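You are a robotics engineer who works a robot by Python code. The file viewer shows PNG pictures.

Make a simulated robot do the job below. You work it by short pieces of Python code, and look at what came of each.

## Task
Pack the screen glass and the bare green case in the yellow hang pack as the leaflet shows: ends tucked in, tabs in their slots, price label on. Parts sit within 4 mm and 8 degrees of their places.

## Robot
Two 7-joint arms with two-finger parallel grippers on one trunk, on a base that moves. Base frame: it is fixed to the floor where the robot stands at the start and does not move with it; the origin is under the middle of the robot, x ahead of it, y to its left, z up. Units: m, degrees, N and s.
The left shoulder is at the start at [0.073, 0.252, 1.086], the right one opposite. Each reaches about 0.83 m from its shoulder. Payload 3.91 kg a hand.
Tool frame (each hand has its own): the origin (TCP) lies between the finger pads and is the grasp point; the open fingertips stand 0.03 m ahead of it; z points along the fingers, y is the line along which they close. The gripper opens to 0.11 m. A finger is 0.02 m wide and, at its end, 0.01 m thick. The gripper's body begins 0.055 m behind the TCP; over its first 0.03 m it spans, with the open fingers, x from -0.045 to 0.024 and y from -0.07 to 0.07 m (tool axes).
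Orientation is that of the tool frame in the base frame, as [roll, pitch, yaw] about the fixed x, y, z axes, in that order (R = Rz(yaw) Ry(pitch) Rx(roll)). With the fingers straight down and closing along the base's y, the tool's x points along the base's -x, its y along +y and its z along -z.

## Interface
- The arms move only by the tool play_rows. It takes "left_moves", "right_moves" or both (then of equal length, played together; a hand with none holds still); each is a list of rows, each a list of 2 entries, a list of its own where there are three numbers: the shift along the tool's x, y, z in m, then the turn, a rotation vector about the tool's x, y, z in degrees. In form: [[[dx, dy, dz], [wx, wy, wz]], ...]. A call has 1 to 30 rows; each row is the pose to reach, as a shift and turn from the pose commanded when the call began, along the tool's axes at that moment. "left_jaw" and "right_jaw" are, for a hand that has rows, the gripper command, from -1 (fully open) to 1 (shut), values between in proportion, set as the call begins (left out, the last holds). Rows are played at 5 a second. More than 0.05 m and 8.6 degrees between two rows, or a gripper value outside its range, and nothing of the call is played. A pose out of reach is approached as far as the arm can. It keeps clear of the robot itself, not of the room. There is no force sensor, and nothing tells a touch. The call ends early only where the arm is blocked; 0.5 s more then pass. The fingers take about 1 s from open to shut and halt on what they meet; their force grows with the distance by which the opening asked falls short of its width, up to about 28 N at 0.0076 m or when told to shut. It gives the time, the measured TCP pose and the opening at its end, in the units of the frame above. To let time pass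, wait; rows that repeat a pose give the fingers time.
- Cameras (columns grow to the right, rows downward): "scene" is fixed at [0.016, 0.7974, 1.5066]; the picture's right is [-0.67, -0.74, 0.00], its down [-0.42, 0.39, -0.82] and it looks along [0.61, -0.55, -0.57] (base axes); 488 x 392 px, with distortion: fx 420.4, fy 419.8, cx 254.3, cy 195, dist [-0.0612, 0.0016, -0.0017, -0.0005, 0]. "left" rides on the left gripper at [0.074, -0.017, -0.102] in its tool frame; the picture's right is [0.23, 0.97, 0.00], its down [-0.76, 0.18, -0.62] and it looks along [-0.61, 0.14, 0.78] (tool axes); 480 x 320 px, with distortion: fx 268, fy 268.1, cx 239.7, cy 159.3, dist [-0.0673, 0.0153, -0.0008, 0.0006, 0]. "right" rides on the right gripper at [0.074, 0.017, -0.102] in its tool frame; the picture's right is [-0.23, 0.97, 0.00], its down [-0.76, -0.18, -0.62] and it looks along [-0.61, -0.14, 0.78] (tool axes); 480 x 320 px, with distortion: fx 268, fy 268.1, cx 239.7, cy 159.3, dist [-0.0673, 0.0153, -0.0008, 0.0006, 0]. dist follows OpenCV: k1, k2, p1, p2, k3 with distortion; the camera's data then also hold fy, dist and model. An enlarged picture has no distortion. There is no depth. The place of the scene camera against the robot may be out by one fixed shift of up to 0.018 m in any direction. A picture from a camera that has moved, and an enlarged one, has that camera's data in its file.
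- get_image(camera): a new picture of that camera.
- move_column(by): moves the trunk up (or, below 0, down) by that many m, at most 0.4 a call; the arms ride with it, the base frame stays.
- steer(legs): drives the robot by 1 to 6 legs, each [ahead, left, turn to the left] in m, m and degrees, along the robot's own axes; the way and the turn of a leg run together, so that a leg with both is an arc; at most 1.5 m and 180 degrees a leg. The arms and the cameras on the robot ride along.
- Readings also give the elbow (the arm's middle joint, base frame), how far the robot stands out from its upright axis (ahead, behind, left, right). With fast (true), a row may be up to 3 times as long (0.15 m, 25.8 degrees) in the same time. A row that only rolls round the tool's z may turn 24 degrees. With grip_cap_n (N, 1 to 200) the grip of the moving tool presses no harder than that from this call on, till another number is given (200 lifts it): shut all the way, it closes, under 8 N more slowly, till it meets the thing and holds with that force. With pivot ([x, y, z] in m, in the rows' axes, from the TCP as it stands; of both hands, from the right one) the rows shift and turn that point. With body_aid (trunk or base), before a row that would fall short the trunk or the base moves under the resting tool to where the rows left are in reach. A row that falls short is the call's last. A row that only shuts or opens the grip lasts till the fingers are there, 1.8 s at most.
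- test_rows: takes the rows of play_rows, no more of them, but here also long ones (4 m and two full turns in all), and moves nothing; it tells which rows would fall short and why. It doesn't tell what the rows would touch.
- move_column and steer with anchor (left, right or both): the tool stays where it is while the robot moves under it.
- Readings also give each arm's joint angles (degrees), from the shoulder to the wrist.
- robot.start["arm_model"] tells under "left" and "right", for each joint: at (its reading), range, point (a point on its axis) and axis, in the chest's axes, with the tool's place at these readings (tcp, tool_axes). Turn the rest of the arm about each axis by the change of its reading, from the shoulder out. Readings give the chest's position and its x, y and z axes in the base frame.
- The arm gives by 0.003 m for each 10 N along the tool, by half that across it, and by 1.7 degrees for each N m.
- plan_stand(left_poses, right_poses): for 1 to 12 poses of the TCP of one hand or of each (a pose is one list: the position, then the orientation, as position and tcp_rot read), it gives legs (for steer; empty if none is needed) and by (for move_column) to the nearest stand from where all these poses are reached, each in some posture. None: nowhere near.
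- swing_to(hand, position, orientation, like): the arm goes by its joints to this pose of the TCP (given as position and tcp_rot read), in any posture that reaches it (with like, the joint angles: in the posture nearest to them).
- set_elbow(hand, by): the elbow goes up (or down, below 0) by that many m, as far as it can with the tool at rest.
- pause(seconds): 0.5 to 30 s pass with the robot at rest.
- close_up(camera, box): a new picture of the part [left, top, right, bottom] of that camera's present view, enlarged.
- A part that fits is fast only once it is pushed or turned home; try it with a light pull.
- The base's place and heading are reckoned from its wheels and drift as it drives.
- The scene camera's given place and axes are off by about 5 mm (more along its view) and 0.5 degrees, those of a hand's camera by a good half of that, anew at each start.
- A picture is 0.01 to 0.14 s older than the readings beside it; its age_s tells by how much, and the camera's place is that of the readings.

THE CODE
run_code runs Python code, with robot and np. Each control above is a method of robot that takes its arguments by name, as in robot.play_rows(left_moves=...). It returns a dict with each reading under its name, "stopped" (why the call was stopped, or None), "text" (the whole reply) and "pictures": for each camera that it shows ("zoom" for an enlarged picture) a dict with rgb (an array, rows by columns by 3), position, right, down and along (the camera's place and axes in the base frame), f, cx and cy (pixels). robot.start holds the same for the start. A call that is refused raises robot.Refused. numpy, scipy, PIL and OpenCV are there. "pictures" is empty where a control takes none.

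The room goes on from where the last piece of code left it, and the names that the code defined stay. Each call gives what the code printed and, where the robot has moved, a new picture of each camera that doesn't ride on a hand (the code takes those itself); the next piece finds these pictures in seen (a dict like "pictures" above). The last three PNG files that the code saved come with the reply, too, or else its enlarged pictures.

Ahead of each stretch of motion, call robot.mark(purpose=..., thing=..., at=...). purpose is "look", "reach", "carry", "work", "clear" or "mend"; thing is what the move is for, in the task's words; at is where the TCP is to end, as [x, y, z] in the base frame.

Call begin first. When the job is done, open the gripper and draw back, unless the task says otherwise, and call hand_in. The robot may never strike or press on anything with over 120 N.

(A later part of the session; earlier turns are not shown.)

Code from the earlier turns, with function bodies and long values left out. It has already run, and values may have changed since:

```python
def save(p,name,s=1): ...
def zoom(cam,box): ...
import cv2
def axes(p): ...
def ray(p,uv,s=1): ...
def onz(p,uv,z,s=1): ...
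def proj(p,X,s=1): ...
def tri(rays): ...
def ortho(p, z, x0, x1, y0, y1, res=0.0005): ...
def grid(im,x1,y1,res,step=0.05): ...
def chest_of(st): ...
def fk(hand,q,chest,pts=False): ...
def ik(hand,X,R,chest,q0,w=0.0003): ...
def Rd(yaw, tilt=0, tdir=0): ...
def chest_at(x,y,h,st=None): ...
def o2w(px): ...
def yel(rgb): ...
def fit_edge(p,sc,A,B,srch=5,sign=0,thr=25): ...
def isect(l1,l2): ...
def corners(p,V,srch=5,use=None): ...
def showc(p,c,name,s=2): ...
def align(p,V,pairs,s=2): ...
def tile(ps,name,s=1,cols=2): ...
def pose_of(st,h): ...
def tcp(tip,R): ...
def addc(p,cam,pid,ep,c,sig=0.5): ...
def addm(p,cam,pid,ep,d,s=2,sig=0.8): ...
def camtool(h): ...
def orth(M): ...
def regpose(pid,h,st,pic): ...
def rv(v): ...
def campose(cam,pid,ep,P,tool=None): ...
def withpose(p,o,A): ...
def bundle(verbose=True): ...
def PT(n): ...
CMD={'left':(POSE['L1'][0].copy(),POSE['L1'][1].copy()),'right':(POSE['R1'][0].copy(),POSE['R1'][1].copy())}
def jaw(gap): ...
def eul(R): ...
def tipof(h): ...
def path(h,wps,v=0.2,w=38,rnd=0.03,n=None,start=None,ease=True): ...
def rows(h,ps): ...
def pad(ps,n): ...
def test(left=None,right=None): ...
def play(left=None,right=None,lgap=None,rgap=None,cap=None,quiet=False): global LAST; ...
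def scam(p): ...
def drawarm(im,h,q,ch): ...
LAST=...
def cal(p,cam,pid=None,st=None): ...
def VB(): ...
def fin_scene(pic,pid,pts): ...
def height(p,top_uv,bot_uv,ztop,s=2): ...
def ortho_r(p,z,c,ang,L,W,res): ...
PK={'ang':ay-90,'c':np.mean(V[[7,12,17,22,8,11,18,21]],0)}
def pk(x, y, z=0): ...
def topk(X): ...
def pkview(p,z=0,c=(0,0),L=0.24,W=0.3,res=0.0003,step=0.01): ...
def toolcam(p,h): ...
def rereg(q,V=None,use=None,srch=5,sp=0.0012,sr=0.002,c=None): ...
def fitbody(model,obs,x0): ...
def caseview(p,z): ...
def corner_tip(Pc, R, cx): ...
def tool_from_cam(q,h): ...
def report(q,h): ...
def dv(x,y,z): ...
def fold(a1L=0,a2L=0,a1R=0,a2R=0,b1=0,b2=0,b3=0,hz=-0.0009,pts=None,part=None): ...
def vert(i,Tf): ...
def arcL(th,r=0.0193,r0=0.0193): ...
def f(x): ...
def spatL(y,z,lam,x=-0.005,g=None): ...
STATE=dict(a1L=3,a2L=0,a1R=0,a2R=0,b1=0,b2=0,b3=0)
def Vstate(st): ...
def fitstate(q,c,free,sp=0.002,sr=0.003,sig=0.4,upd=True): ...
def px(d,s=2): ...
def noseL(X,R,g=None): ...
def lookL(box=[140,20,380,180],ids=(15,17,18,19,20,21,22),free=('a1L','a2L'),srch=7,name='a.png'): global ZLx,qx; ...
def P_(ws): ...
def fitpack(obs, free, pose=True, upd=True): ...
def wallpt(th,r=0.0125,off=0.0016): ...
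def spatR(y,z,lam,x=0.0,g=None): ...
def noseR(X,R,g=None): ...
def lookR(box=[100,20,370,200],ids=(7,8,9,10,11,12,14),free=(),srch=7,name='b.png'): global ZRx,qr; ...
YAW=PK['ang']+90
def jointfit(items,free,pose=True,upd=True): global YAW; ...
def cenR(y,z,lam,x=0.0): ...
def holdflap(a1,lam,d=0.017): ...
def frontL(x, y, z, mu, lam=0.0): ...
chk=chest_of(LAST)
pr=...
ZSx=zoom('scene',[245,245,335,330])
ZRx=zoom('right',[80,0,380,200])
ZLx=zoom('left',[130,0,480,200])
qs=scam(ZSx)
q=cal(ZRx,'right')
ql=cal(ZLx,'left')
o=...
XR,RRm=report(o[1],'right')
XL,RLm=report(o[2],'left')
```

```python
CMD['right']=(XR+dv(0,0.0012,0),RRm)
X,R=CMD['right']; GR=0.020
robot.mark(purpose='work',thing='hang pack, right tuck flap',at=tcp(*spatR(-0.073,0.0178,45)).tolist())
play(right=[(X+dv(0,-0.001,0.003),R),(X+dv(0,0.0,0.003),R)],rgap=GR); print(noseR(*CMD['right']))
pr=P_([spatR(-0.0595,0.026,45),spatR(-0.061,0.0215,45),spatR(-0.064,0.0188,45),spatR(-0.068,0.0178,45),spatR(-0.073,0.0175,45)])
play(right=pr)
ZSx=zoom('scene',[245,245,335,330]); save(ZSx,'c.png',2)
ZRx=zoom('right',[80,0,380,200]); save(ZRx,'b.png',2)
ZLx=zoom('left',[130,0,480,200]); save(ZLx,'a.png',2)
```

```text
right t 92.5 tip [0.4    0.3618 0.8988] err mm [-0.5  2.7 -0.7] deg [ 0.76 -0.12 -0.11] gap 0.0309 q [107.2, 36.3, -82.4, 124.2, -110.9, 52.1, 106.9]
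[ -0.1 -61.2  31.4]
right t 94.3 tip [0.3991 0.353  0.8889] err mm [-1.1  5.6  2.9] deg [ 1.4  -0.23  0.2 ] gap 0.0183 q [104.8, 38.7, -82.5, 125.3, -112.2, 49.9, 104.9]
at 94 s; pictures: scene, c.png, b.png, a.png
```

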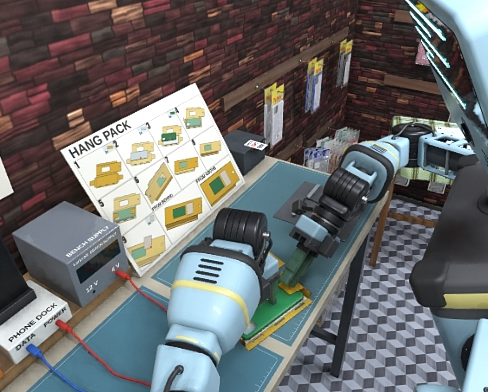

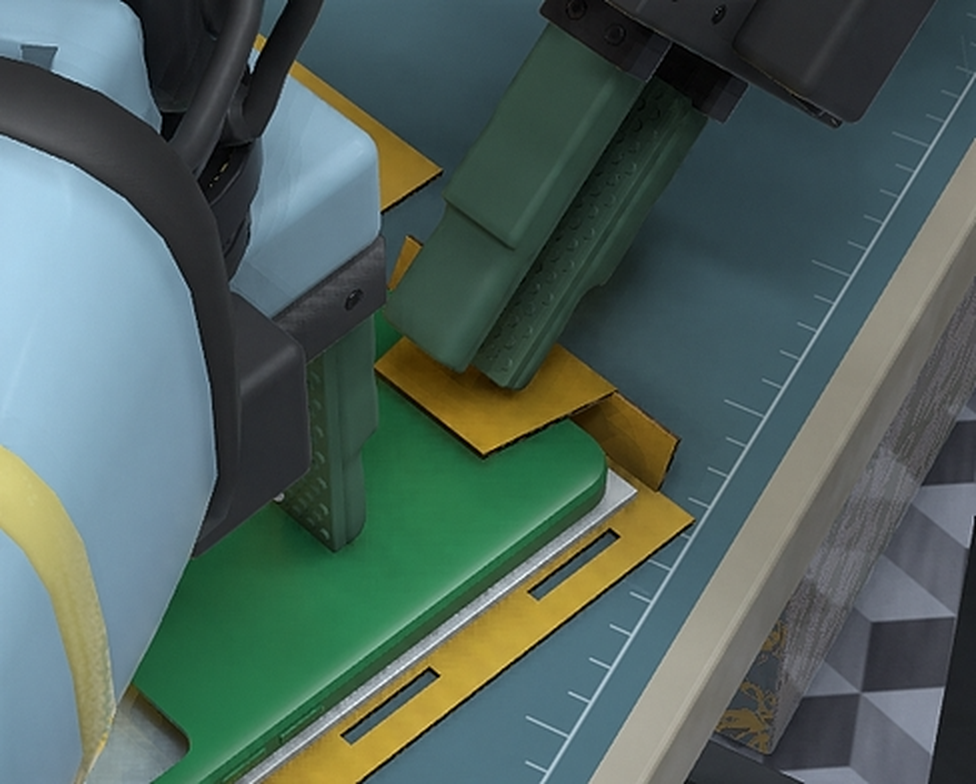

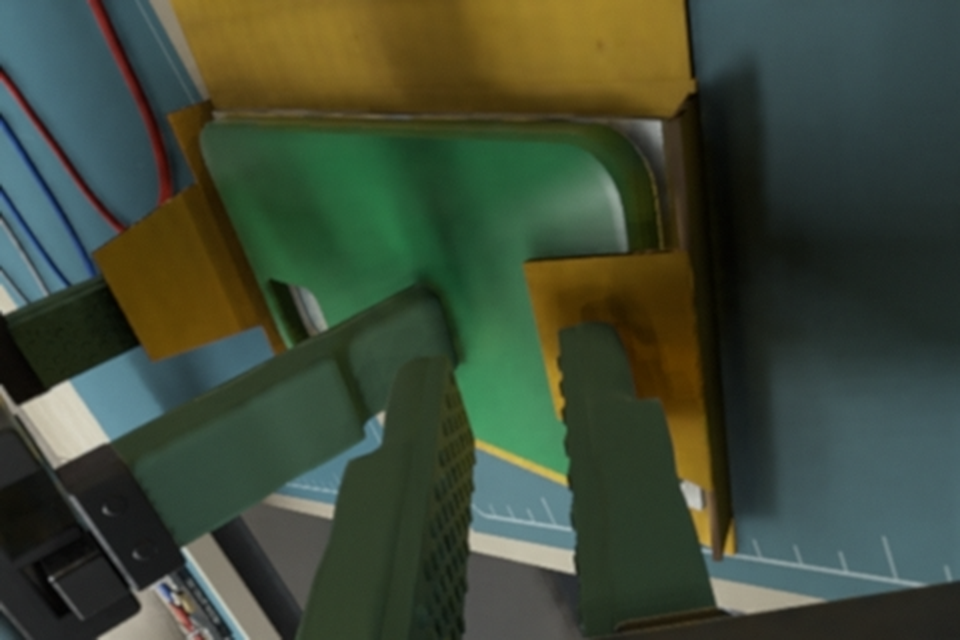

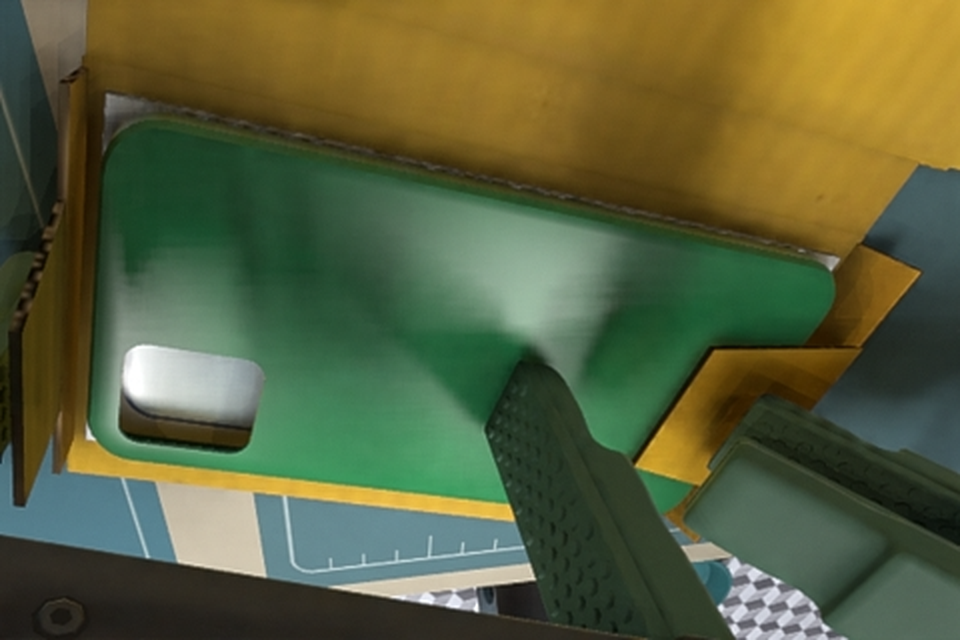

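```python
STATE.update(a1R=65,a2R=115,a1L=88,a2L=1)
qs=scam(ZSx); q=cal(ZRx,'right'); ql=cal(ZLx,'left')
o=jointfit([(qs,px({14:(693,520),12:(679,440),('base',-.045,-.0675,0):(620,538),('base',-.041,-.042,0):(528,590),('base',-.045,.0125,0):(350,743),('tR',-.017,-.1332,-.0018):(484,453),('tR',.017,-.1332,-.0018):(375,368)}),False),(q,px({('tR',.017,-.1332,-.0018):(526,263),22:(168,114),20:(94,253),19:(153,360)}),True),(ql,px({15:(68,471),7:(920,270),('tR',.017,-.1332,-.0018):(713,350),20:(20,333),19:(27,503)}),True)],['a1R','a2R','a1L','a2L'])
XR,RRm=report(o[1],'right'); print(noseR(XR,RRm,0.0183)); XL,RLm=report(o[2],'left'); print(noseL(XL,RLm))
```

```text
pack shift mm [ 0.1 -1.7] deg -0.19 {'a1R': 62.8, 'a2R': 115.3, 'a1L': 80.5, 'a2L': 10.4} maxres px 1.9
right tip in pack mm [ -0.2 -59.6  27.4] minus cmd [-0.2  4.7  2.9] rot [ 1.31 -0.25  0.22]
[ -0.1 -65.9  20.8]
left tip in pack mm [-3.  36.8  8.1] minus cmd [-0.   0.5  3.9] rot [-0.38 -0.14 -0.39]
[-2.4 84.2  3.9]
at 94 s; pictures: none, as the robot has not moved
```

```python
ZLy=zoom('left',[150,10,270,90]); ZLz=zoom('left',[150,90,270,170]); ZSy=zoom('scene',[265,270,325,320])
def same(p,q): return withpose(p,q['position'],axes(q))
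ZLw=zoom('left',[140,10,380,170])
def caseview2(p,z,c=(0,0),L=0.11,W=0.19,res=0.0002):
    im=pkview(p,z,c,L,W,res)
    for a in ((-0.0377,0.0377) if z>0.005 else (-0.039,0.039)): r_=int(round((c[0]+L/2-a)/res)); cv2.line(im,(30,r_),(2000,r_),(255,0,0),1)
    for a in ((-0.0772,0.0772,0.071,0.0415) if z>0.005 else (-0.0787,0.0787)): k=int(round((c[1]+W/2-a)/res)); cv2.line(im,(k,25),(k,2000),(255,0,0),1)
    return im
tile([caseview2(same(ZLw,o[2]),0.011,(0,0.05),0.11,0.09),caseview2(same(ZLw,o[2]),0.0022,(0,0.05),0.11,0.09)],'a.png')
tile([caseview2(scam(ZSy),0.011,(-0.01,-0.06),0.09,0.07),caseview2(scam(ZSy),0.0022,(-0.01,-0.06),0.09,0.07)],'b.png')
```

```text
at 94 s; pictures: a.png, b.png
```

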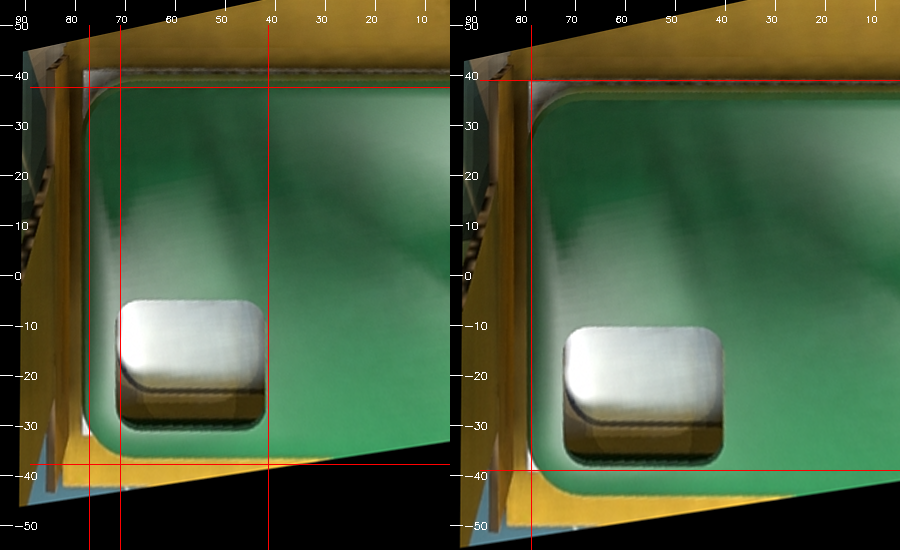

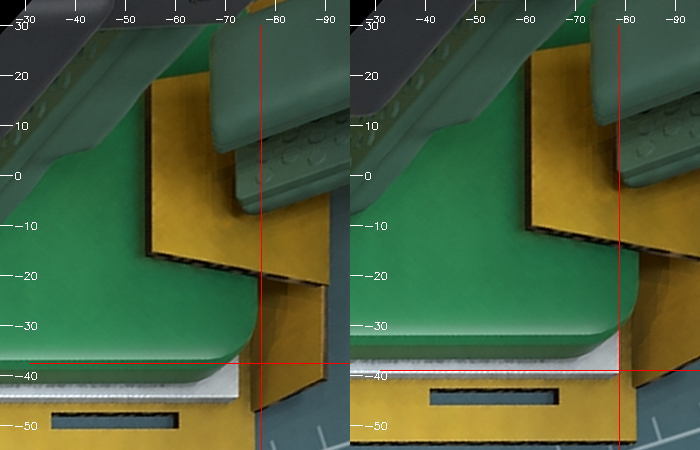

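```python
X,R=CMD['right']; pr=[(X+dv(0,0.002,0),R),(X+dv(0,0.004,0),R)]
pl=path('left',[frontL(-0.012,0.0385,0.016,2,3),frontL(-0.011,0.0405,0.035,12,0)],n=5,rnd=0.004)
GL=0.072
pl2=path('left',[frontL(-0.010,0.033,0.033,20),frontL(-0.010,0.025,0.027,28),frontL(-0.010,0.0205,0.020,33,-1.3),frontL(-0.010,0.0215,0.0150,33,-1.3)],n=8,rnd=0.003,start=pl[-1])
if test(left=pl+pl2,right=pr):
    robot.mark(purpose='work',thing='hang pack, left tuck flap',at=pl2[-1][0].tolist())
    play(left=pl,right=pr); play(left=pl2,lgap=GL)
ZSx=zoom('scene',[215,255,335,355]); save(ZSx,'c.png',2)
ZRx=zoom('right',[60,0,360,200]); save(ZRx,'b.png',2)
ZLx=zoom('left',[90,0,450,240]); save(ZLx,'a.png',2)
```

```text
test: every row is in reach
left t 95.7 tip [0.4    0.4516 0.8989] err mm [-0.9 -0.1  1. ] deg [ 0.2  -0.01 -0.37] gap 0.0955 q [112.5, 36.2, -77.3, 120.1, -102.5, 95.3, 64.7]
right t 95.7 tip [0.3998 0.354  0.8885] err mm [-0.3  2.8  2.7] deg [ 0.8  -0.01  0.29] gap 0.0188 q [104.8, 38.1, -82.6, 124.8, -112.0, 50.3, 104.8]
left t 97.8 tip [0.3996 0.4325 0.8803] err mm [-0.4 -0.1 -0.6] deg [ 0.31  0.38 -0.28] gap 0.0717 q [108.6, 37.9, -83.5, 134.9, -129.4, 90.7, 77.1]
at 98 s; pictures: scene, c.png, b.png, a.png
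```

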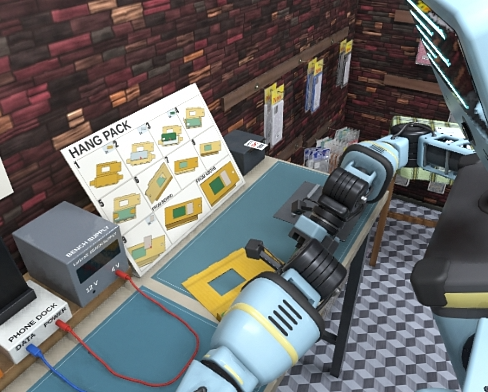

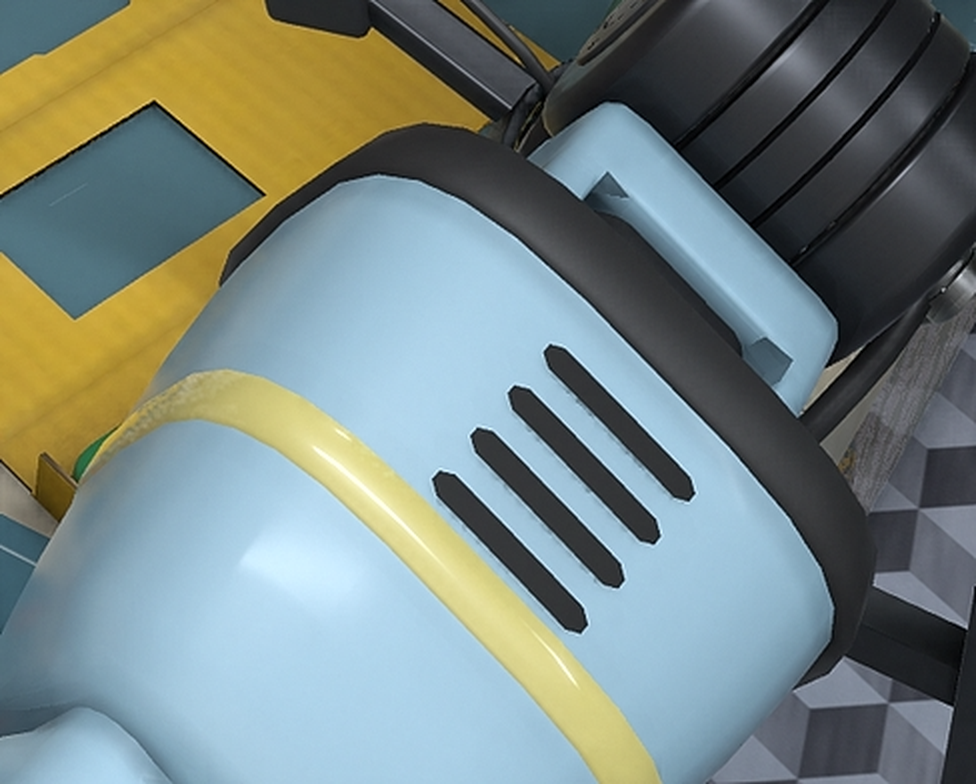

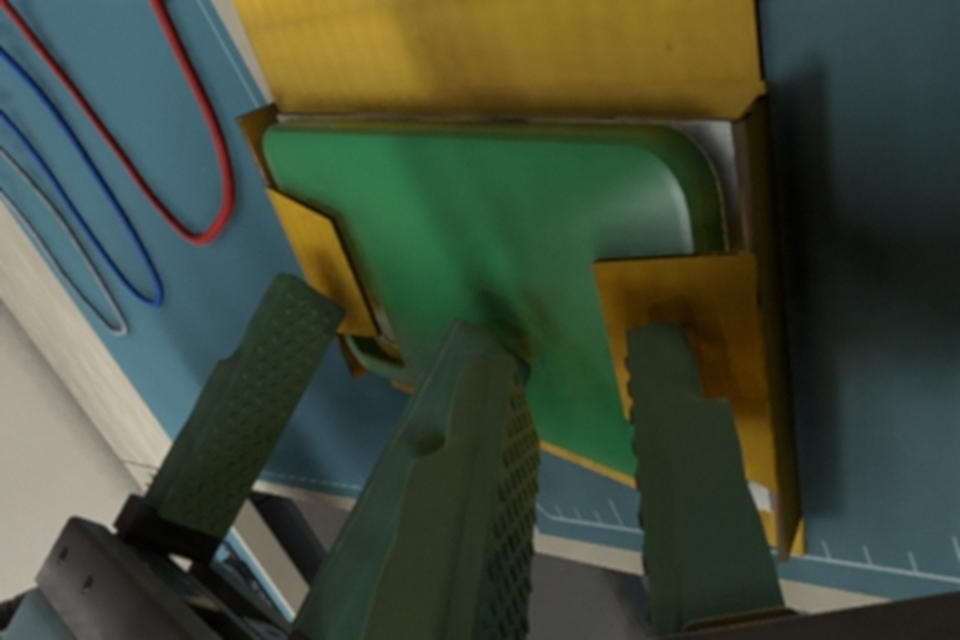

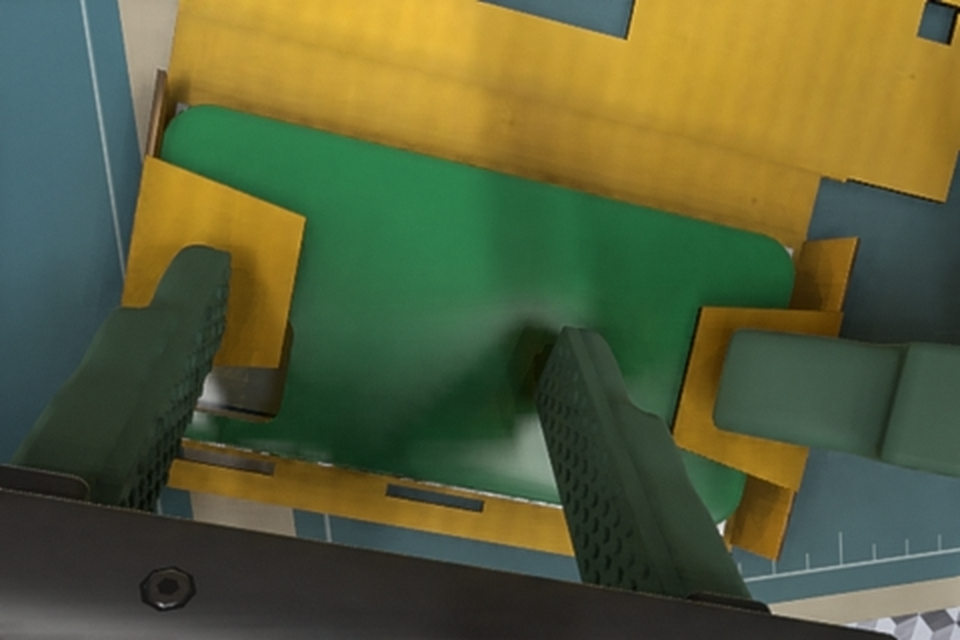

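```python
STATE.update(a1L=95,a2L=82)
ql=cal(ZLx,'left'); q=cal(ZRx,'right')
OL=-.0018
o=jointfit([(q,px({('tR',.017,-.1332,OL):(594,263),22:(236,117),('tL',.017,.1332,OL):(331,218),('tL',-.017,.1332,OL):(378,337)}),True),(ql,px({4:(946,200),26:(629,39),7:(858,238),12:(779,560),('tR',.017,-.1332,OL):(701,309),('tR',-.017,-.1332,OL):(675,441),('tL',.017,.1332,OL):(305,218),('tL',-.017,.1332,OL):(278,367),('tL',.023,.0972,OL):(147,156),('base',-.045,.0125,0):(386,495),('base',-.045,-.0125,0):(482,511)}),True)],['a1R','a2R','a1L','a2L'],pose=False)
XL,RLm=report(o[1],'left'); print([(topk(XL+RLm@np.array([-0.0095,s*GL/2,0.03]))*1000).round(1) for s in (-1,1)])
XR,RRm=report(o[0],'right')
```

```text
pack shift mm [-0.  0.] deg 0.0 {'a1R': 65.8, 'a2R': 114.3, 'a1L': 99.1, 'a2L': 80.4} maxres px 2.1
left tip in pack mm [-3.5 21.2 20.1] minus cmd [-1.5 -0.2 -0. ] rot [ 0.42  0.33 -0.27]
[array([-11.3,  57.4,  16.1]), array([-11.7, -14.6,  13.9])]
right tip in pack mm [ -0.6 -57.8  26.3] minus cmd [-0.6  2.4  1.8] rot [ 0.8  -0.09  0.22]
at 98 s; pictures: none, as the robot has not moved
```

```python
X,R=CMD['left']; pl=[(X+dv(0,0.001,-0.0025),R),(X+dv(0,0.0015,-0.0052),R)]
robot.mark(purpose='work',thing='hang pack, left tuck flap',at=pl[-1][0].tolist()); play(left=pl)
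pr=path('right',[spatR(-0.078,0.040,42),cenR(-0.078,0.052,25,0.045)],n=5,rnd=0.008)
pr2=path('right',[cenR(-0.0715,0.03,0,0.111),cenR(-0.0715,0.008,0,0.111)],n=7,rnd=0.01,start=pr[-1])
if test(right=pr+pr2):
    robot.mark(purpose='reach',thing='hang pack, lid',at=pr2[-1][0].tolist())
    play(right=pr); GR=0.103; play(right=pr2,rgap=GR)
ZSx=zoom('scene',[175,230,315,340]); save(ZSx,'c.png',2)
ZRx=zoom('right',[70,20,430,230]); save(ZRx,'b.png',2)
ZLx=zoom('left',[90,0,450,240]); save(ZLx,'a.png',2)
```

```text
left t 98.6 tip [0.3991 0.4334 0.8793] err mm [-1.1 -0.9  3.4] deg [ 0.46 -0.03  0.03] gap 0.0717 q [108.3, 38.1, -83.6, 135.0, -130.1, 90.5, 77.0]
test: every row is in reach
right t 100.7 tip [0.4434 0.3342 0.9119] err mm [-1.4  1.8 -1.1] deg [ 0.6  -0.21  0.19] gap 0.0196 q [116.9, 30.9, -83.2, 111.9, -94.1, 70.5, 97.6]
right t 102.6 tip [0.5121 0.3399 0.8678] err mm [ 1.2  2.5 -1.1] deg [ 0.7  -0.02 -0.11] gap 0.1033 q [120.4, 13.1, -91.4, 81.3, -89.5, 88.1, 84.8]
at 103 s; pictures: scene, c.png, b.png, a.png
```

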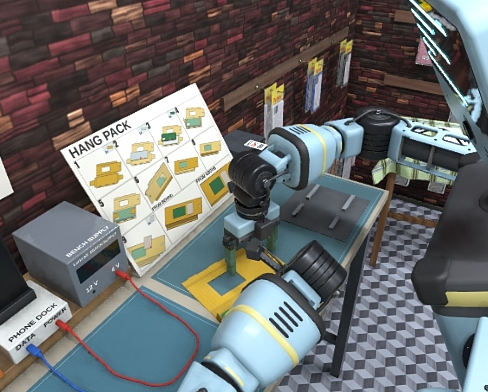

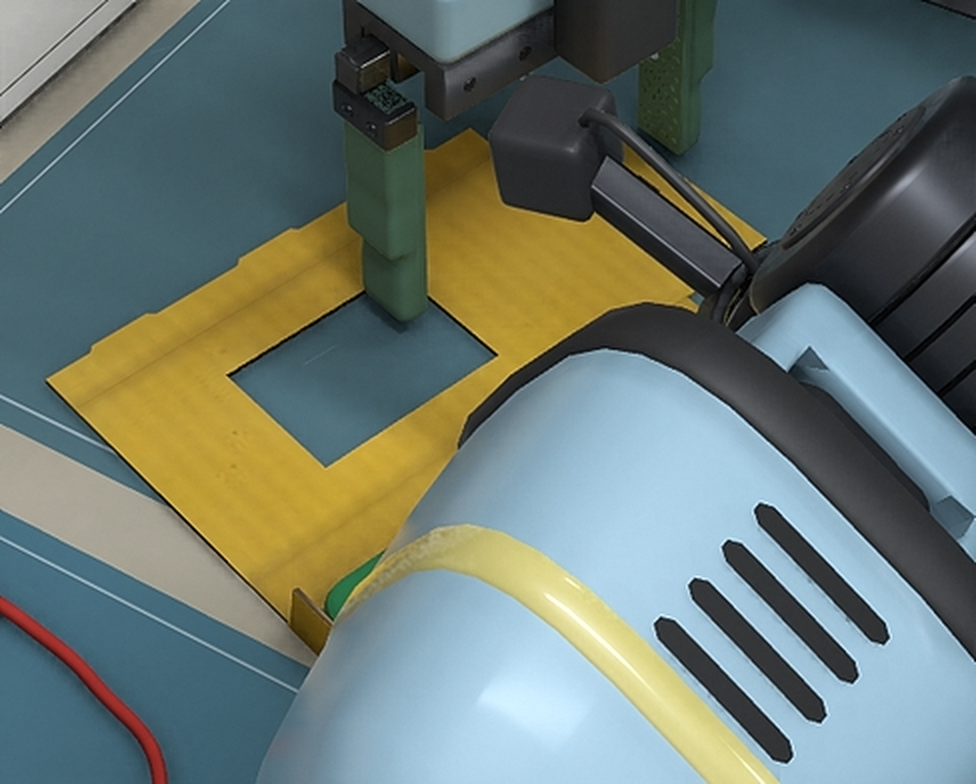

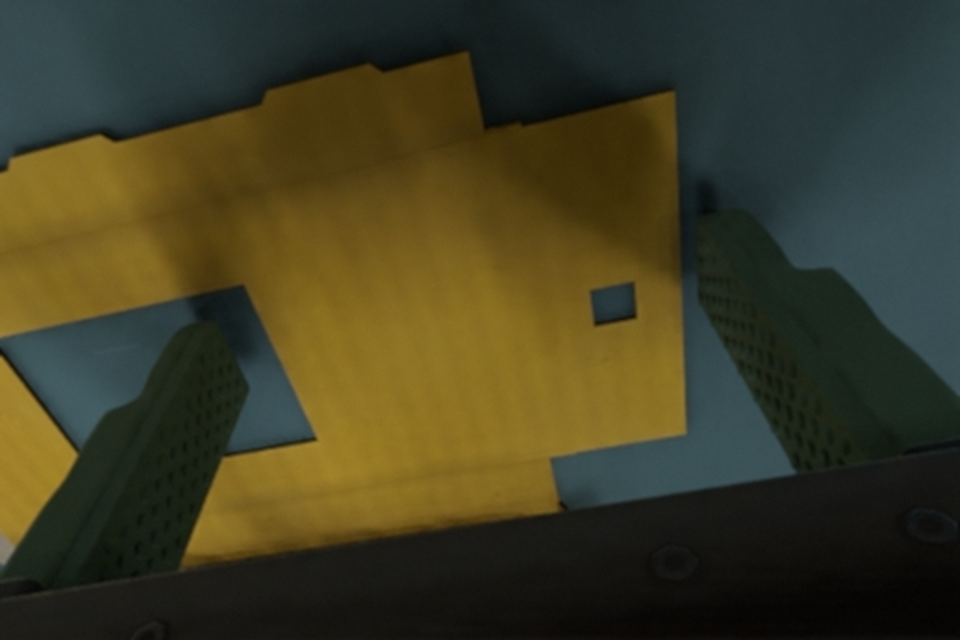

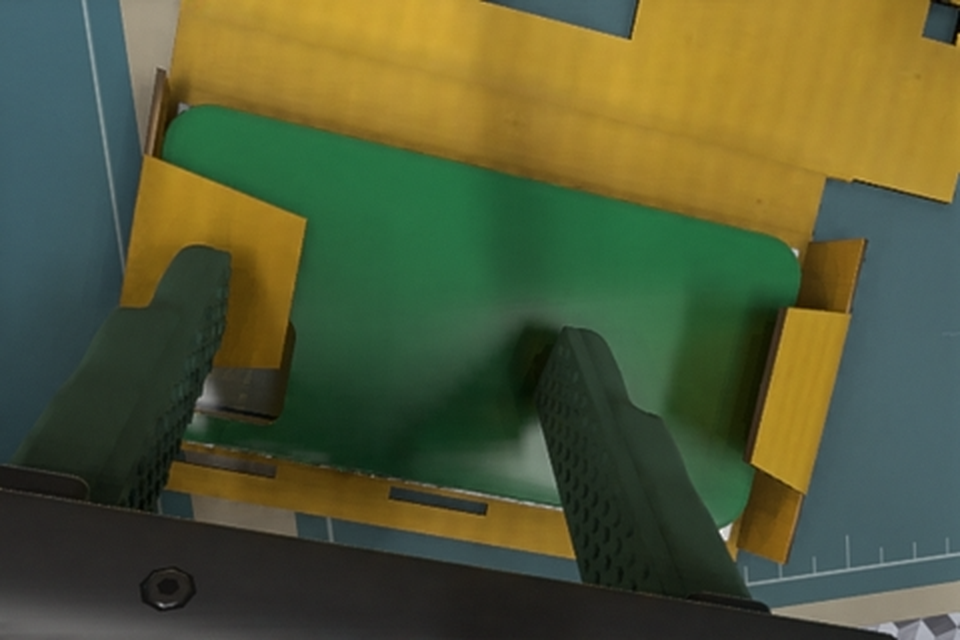

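```python
STATE.update(a1R=68,a2R=75)
ql=cal(ZLx,'left'); q=cal(ZRx,'right'); qs=scam(ZSx)
cr=corners(q,Vstate(STATE),7,[1,3,4,25,26,28,29,30,31]); cs=corners(qs,Vstate(STATE),5,[0,1,24,26,27]); print(list(cr),list(cs))
o=jointfit([(qs,cs,False),(q,cr,True),(ql,px({4:(951,201),26:(632,38),7:(862,240),12:(784,563),('tR',.017,-.1332,OL):(786,308),('tR',-.017,-.1332,OL):(754,464),('tL',.017,.1332,OL):(306,219),('tL',-.017,.1332,OL):(280,368),('tL',.023,.0972,OL):(146,155),('base',-.045,.0125,0):(389,499),('base',-.045,-.0125,0):(486,515)}),True)],['a1R','a2R','a1L','a2L'])
XL,RLm=report(o[2],'left'); print([(topk(XL+RLm@np.array([-0.0095,s*GL/2,0.03]))*1000).round(1) for s in (-1,1)])
XR,RRm=report(o[1],'right')
```

```text
[1, 3, 4, 25, 26, 28, 29, 30, 31] [0, 24, 26, 27]
pack shift mm [0.  0.1] deg 0.07 {'a1R': 66.0, 'a2R': 80.3, 'a1L': 97.9, 'a2L': 84.2} maxres px 2.0
left tip in pack mm [-3.3 21.7 18.5] minus cmd [-1.3 -1.1  3.6] rot [ 0.34 -0.01 -0.18]
[array([-11.1,  57.9,  14.4]), array([-11.4, -14.1,  12.3])]
right tip in pack mm [112.6 -69.3   5.8] minus cmd [ 1.8  2.3 -2.2] rot [ 0.63  0.03 -0.07]
at 103 s; pictures: none, as the robot has not moved
```

```python
CMD['right']=(XR,RRm)
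def lidgrip(th,dz=0.0,x0=0.111):
    a=np.radians(th); r=x0-0.047
    return (pk(0.047+r*np.cos(a),-0.0715,-0.0008+r*np.sin(a)+dz),Rd(YAW-90,th,YAW+90))
pr=P_([lidgrip(0,0.004),lidgrip(0,0.0),lidgrip(0,-0.0028)])
robot.mark(purpose='reach',thing='hang pack, lid',at=pr[-1][0].tolist())
play(right=pr); r=play(right=[pr[-1]],rgap=0.0,cap=14)
ZRx=zoom('right',[70,20,430,230]); save(ZRx,'a.png',2)
if 0.092<r['right_finger_gap']<0.097:
    pr=P_([lidgrip(1,0.001),lidgrip(6,0.001),lidgrip(12,0.001),lidgrip(16,0.001)])
    robot.mark(purpose='work',thing='hang pack, lid',at=pr[-1][0].tolist())
    play(right=pr)
ZSx=zoom('scene',[175,230,315,340]); save(ZSx,'c.png',2)
ZRx=zoom('right',[70,20,430,230]); save(ZRx,'b.png',2)
```

```text
right t 103.3 tip [0.5093 0.3366 0.8592] err mm [-1.8 -0.5  1.9] deg [-0.1  -0.2  -0.09] gap 0.1033 q [119.9, 13.1, -91.9, 81.8, -90.1, 88.0, 85.1]
right t 104.3 tip [0.5095 0.3365 0.8592] err mm [-1.6 -0.6  1.9] deg [-0.1  -0.2  -0.09] gap 0.0939 q [119.9, 13.1, -91.9, 81.8, -90.2, 88.0, 85.2]
right t 105.5 tip [0.5074 0.3387 0.8792] err mm [-1.2  1.4  0.4] deg [ 0.19 -0.2  -0.03] gap 0.0939 q [125.4, 13.9, -96.7, 94.9, -101.7, 86.1, 98.4]
at 105 s; pictures: scene, a.png, c.png, b.png
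```

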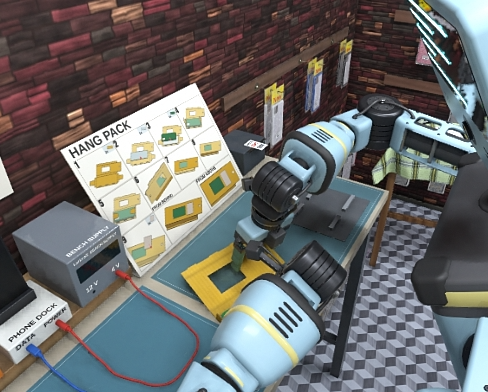

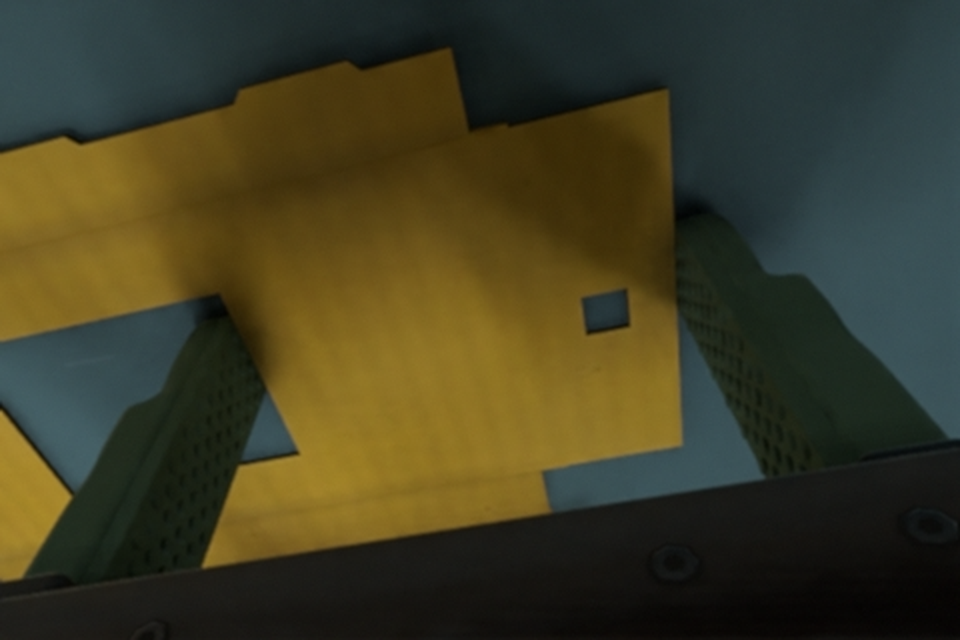

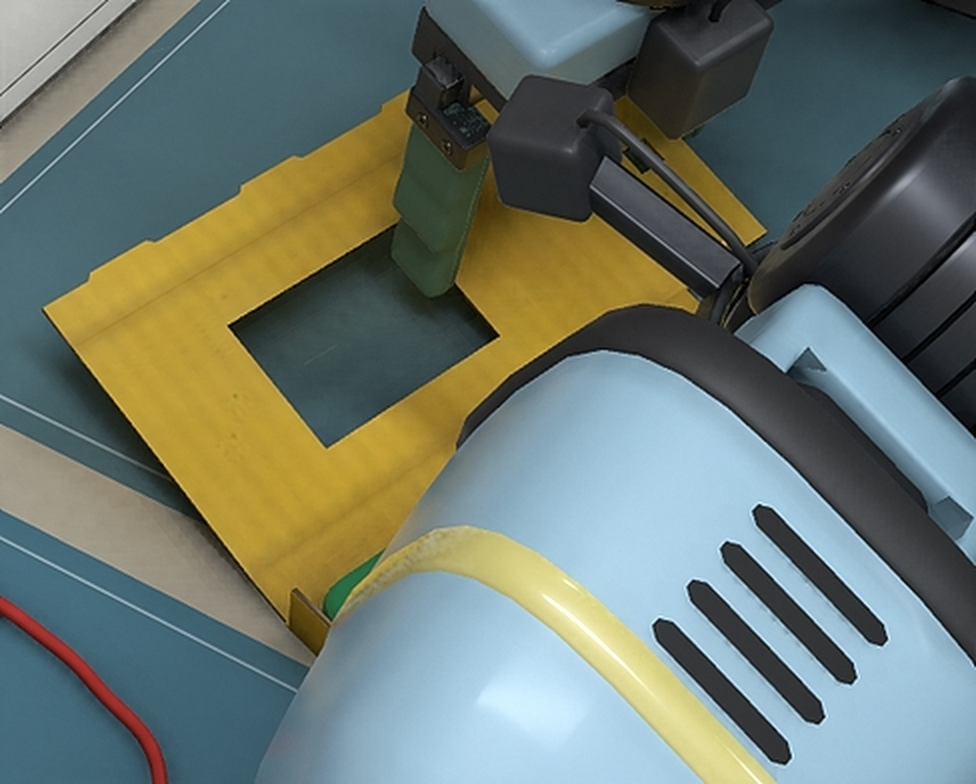

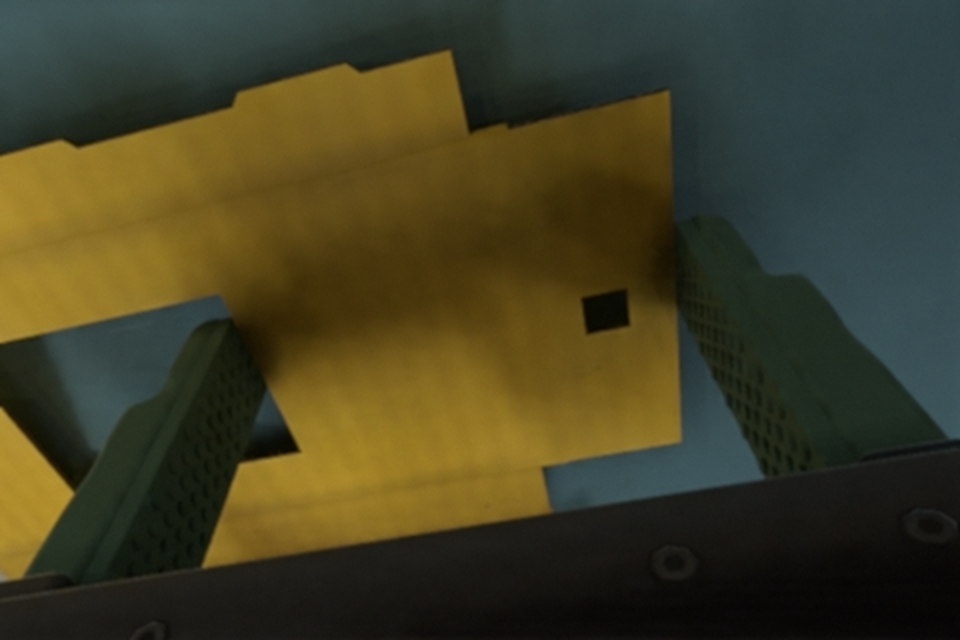

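```python
def lidpose(b1,b2,x0=0.111,dz=0.0):
    R,t=fold(b1=b1,b2=b2)['lid']; p=R@np.array([x0,-0.0715,-0.0008])+t
    return (pk(p[0],p[1],p[2]+dz),Rd(YAW-90,b1+b2,YAW+90))
pr=P_([lidpose(11,5),lidpose(6,7),lidpose(3.5,4.5)])
play(right=pr)
robot.mark(purpose='clear',thing='hang pack, lid',at=pr[-1][0].tolist())
GR=0.104; play(right=[pr[-1]],rgap=GR)
ZSx=zoom('scene',[175,230,315,340]); ZRx=zoom('right',[70,20,430,230])
STATE.update(b1=2,b2=2)
q=cal(ZRx,'right'); qs=scam(ZSx)
cr=corners(q,Vstate(STATE),9,[1,3,4,25,26,28,29,30,31]); cs=corners(qs,Vstate(STATE),6,[0,1,24,26,27]); showc(ZRx,cr,'b.png'); showc(ZSx,cs,'c.png')
o=jointfit([(qs,cs,False),(q,cr,True)],['b1','b2','b3'],pose=False); XR,RRm=report(o[1],'right'); print(topk(vert(3,fold(**STATE)))*1000)
```

```text
right t 106.5 tip [0.5097 0.3383 0.8696] err mm [-0.7  1.   1.3] deg [ 0.1  -0.   -0.07] gap 0.0939 q [122.9, 13.7, -94.6, 88.3, -95.2, 86.2, 91.3]
right t 107.0 tip [0.5092 0.3389 0.8689] err mm [-1.1  1.6  0.6] deg [ 0.1   0.1  -0.07] gap 0.1041 q [122.9, 13.7, -94.6, 88.2, -95.3, 86.1, 91.2]
pack shift mm [0. 0.] deg 0.0 {'b1': -0.3, 'b2': 2.1, 'b3': -1.4} maxres px 1.2
right tip in pack mm [109.7 -71.    7.4] minus cmd [-0.8  0.5  0.1] rot [ 0.16  0.03 -0.08]
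[ 145.7689 -119.0348    2.5666]
at 107 s; pictures: scene, b.png, c.png
```

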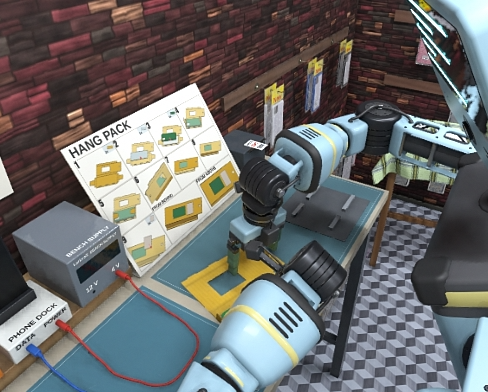

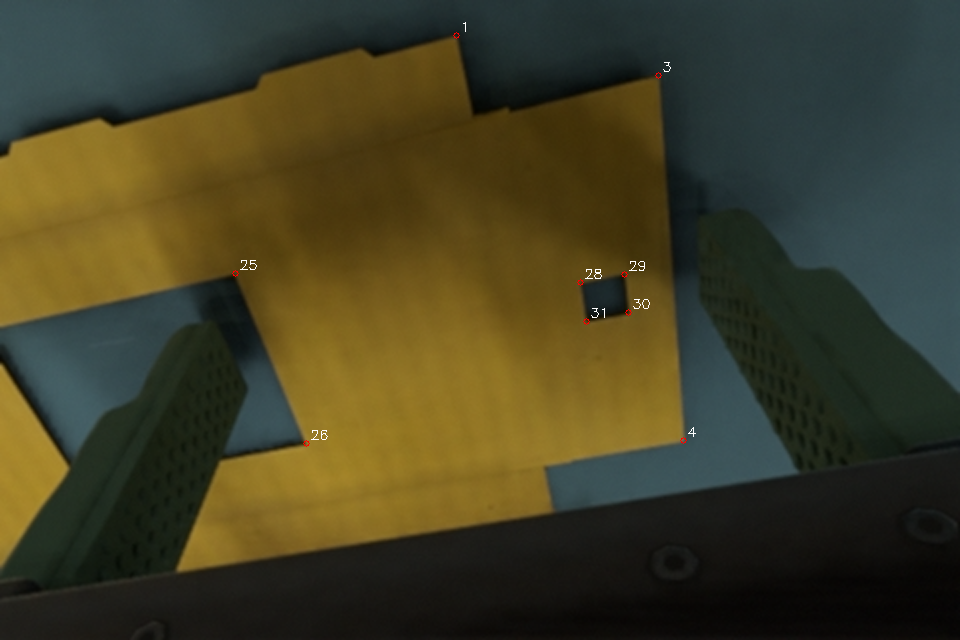

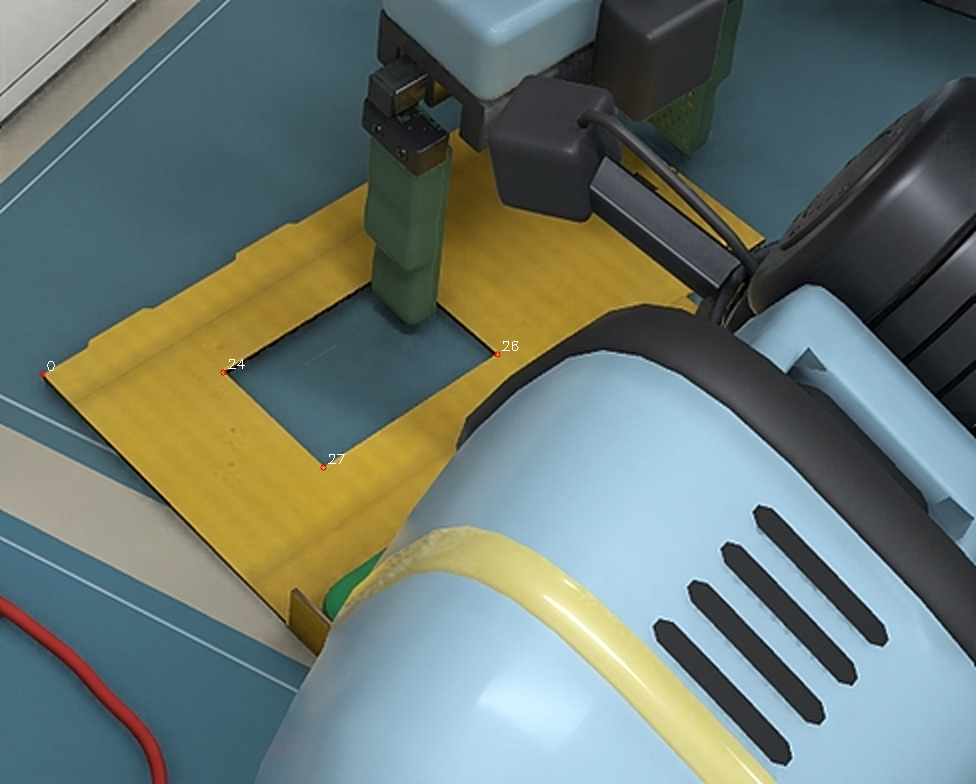

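```python
def backR(x,y,z,lam,side=0.0):
    # near tip edge (tool -x) centre at (x,y,z); body leaning away from the robot by lam, to the right by side
    ex=pk(1,0,0)-pk(0,0,0)
    R=rv(np.radians(side)*ex)@Rd(YAW-90,lam,YAW-90)
    return (pk(x,y,z)+0.010*R[:,0],R)
def nearR(X,R): return (topk(X+R@np.array([-0.010,0,0.03]))*1000).round(1)
YR=-0.031
pr=path('right',[backR(0.125,-0.055,0.017,-3),backR(0.168,YR,0.015,2),backR(0.168,YR,0.005,2)],n=7,rnd=0.008)
def edge(b1,b2,b3):
    R,t=fold(b1=b1,b2=b2,b3=b3)['flap']; return R@np.array([0.1612,YR,-0.0018])+t
probe=P_([backR(*edge(10,10,2),15),backR(*edge(25,22,3),15),backR(0.06,-0.04,0.08,10,15),backR(-0.015,-0.045,0.02,10,30)])
if test(right=pr+probe):
    robot.mark(purpose='reach',thing='hang pack, lid',at=pr[-1][0].tolist())
    GR=0.001; play(right=pr,rgap=GR)
ZSx=zoom('scene',[175,230,315,340]); ZRx=zoom('right',[90,60,390,220]); ZLx=zoom('left',[90,0,450,240]); save(ZLx,'a.png',2)
q=cal(ZRx,'right'); qs=scam(ZSx)
cr=corners(q,Vstate(STATE),7,[1,3,4,24,25,26,27,28,29,30,31]); cs=corners(qs,Vstate(STATE),6,[0,1,3,24,26,27]); showc(ZRx,cr,'b.png'); showc(ZSx,cs,'c.png')
```

```text
test: every row is in reach
right t 108.9 tip [0.5775 0.3769 0.8675] err mm [-1.4  0.7  1.9] deg [ 0.1  -0.1   0.01] gap 0.0591 q [120.2, -0.1, -91.3, 49.7, -87.4, 89.7, 66.2]
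at 111 s; pictures: scene, a.png, b.png, c.png
```

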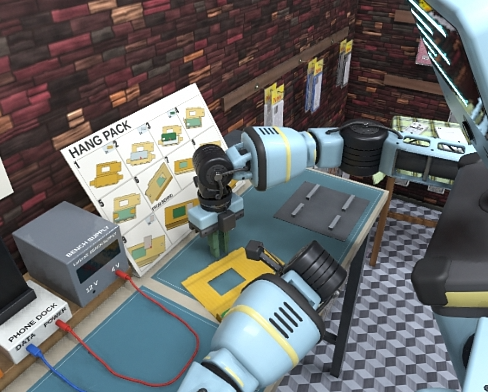

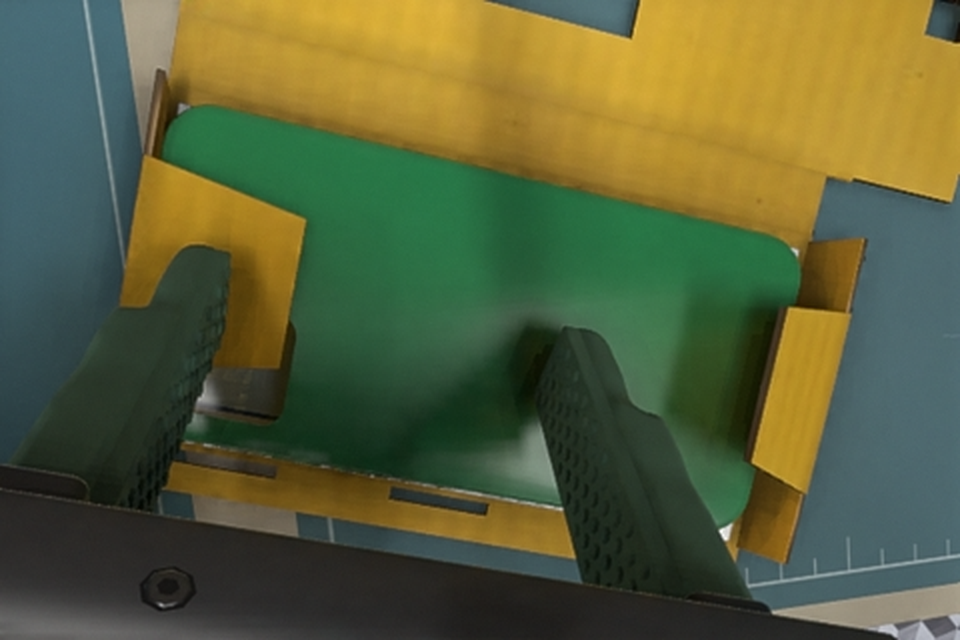

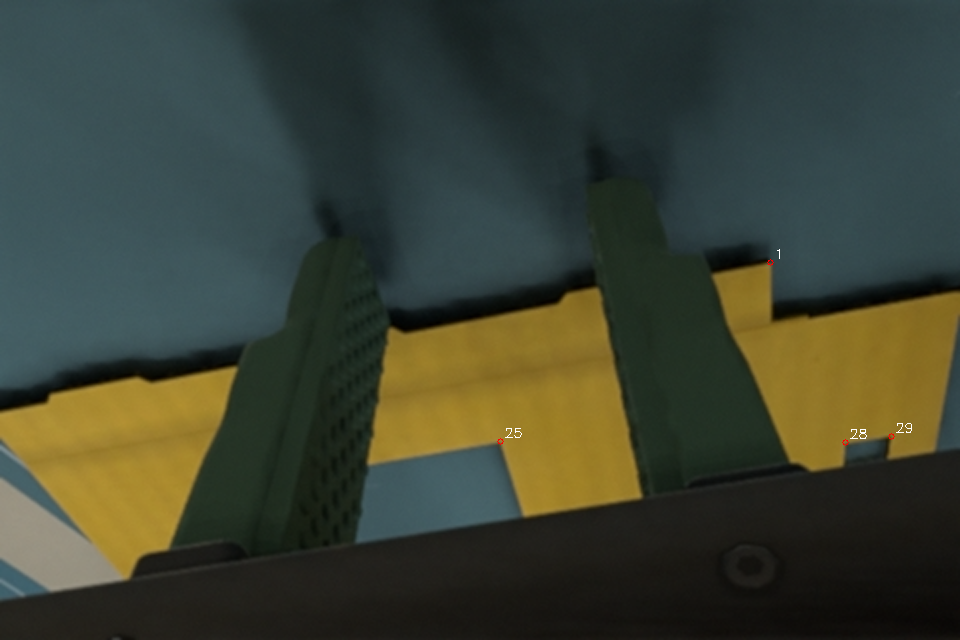

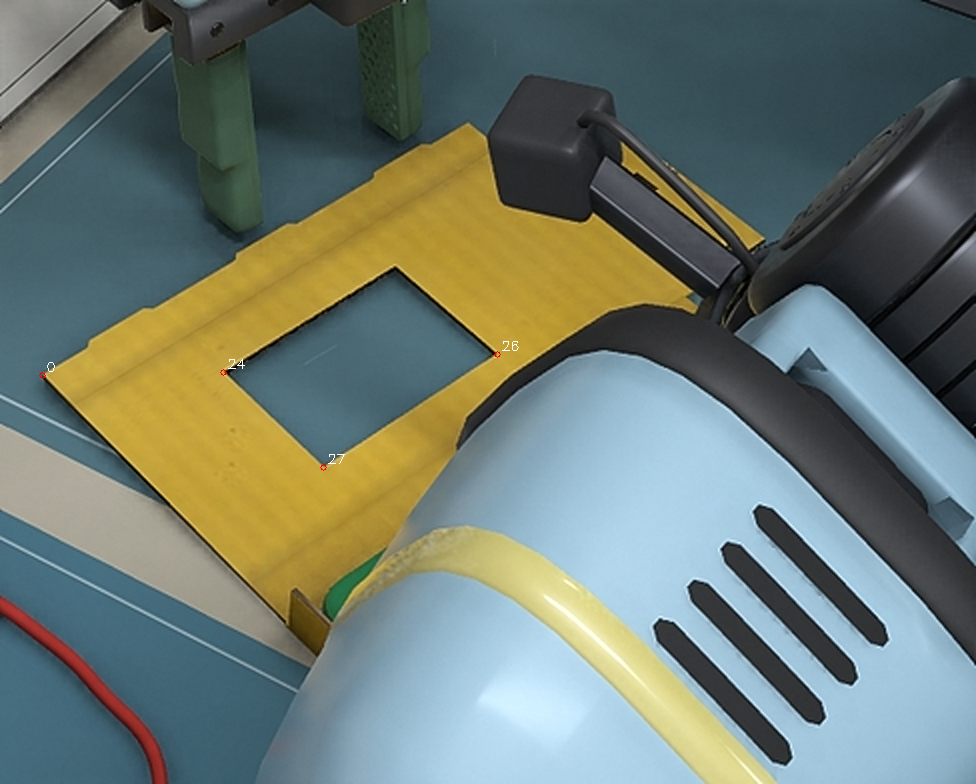

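```python
ZSx=zoom('scene',[175,230,315,340]); ZRx=zoom('right',[40,60,440,220]); ZLx=zoom('left',[90,0,450,240])
q=cal(ZRx,'right'); qs=scam(ZSx); ql=cal(ZLx,'left')
cr=corners(q,Vstate(STATE),6,[0,1,3,24,25,28,29]); cs=corners(qs,Vstate(STATE),6,[0,24,25,26,27]); showc(ZRx,cr,'b.png'); showc(ZSx,cs,'c.png')
cl=px({4:(951,201),26:(632,38),7:(862,240),12:(784,563),('base',-.045,.0125,0):(389,499),('base',-.045,-.0125,0):(486,515)})
o=jointfit([(qs,cs,False),(q,cr,True),(ql,cl,True)],['b1','b2','b3']); XR,RRm=report(o[1],'right'); print(nearR(XR,RRm),edge(STATE['b1'],STATE['b2'],STATE['b3'])*1000)
```

```text
pack shift mm [-0.2  0.6] deg 0.17 {'b1': 3.1, 'b2': -1.6, 'b3': -0.5} maxres px 1.1
right tip in pack mm [176.8 -31.5   7. ] minus cmd [-1.3  0.7  2.4] rot [-0.04 -0.05 -0.02]
[166.8 -31.4   7.4] [161.1612 -31.       1.5765]
at 111 s; pictures: b.png, c.png
```

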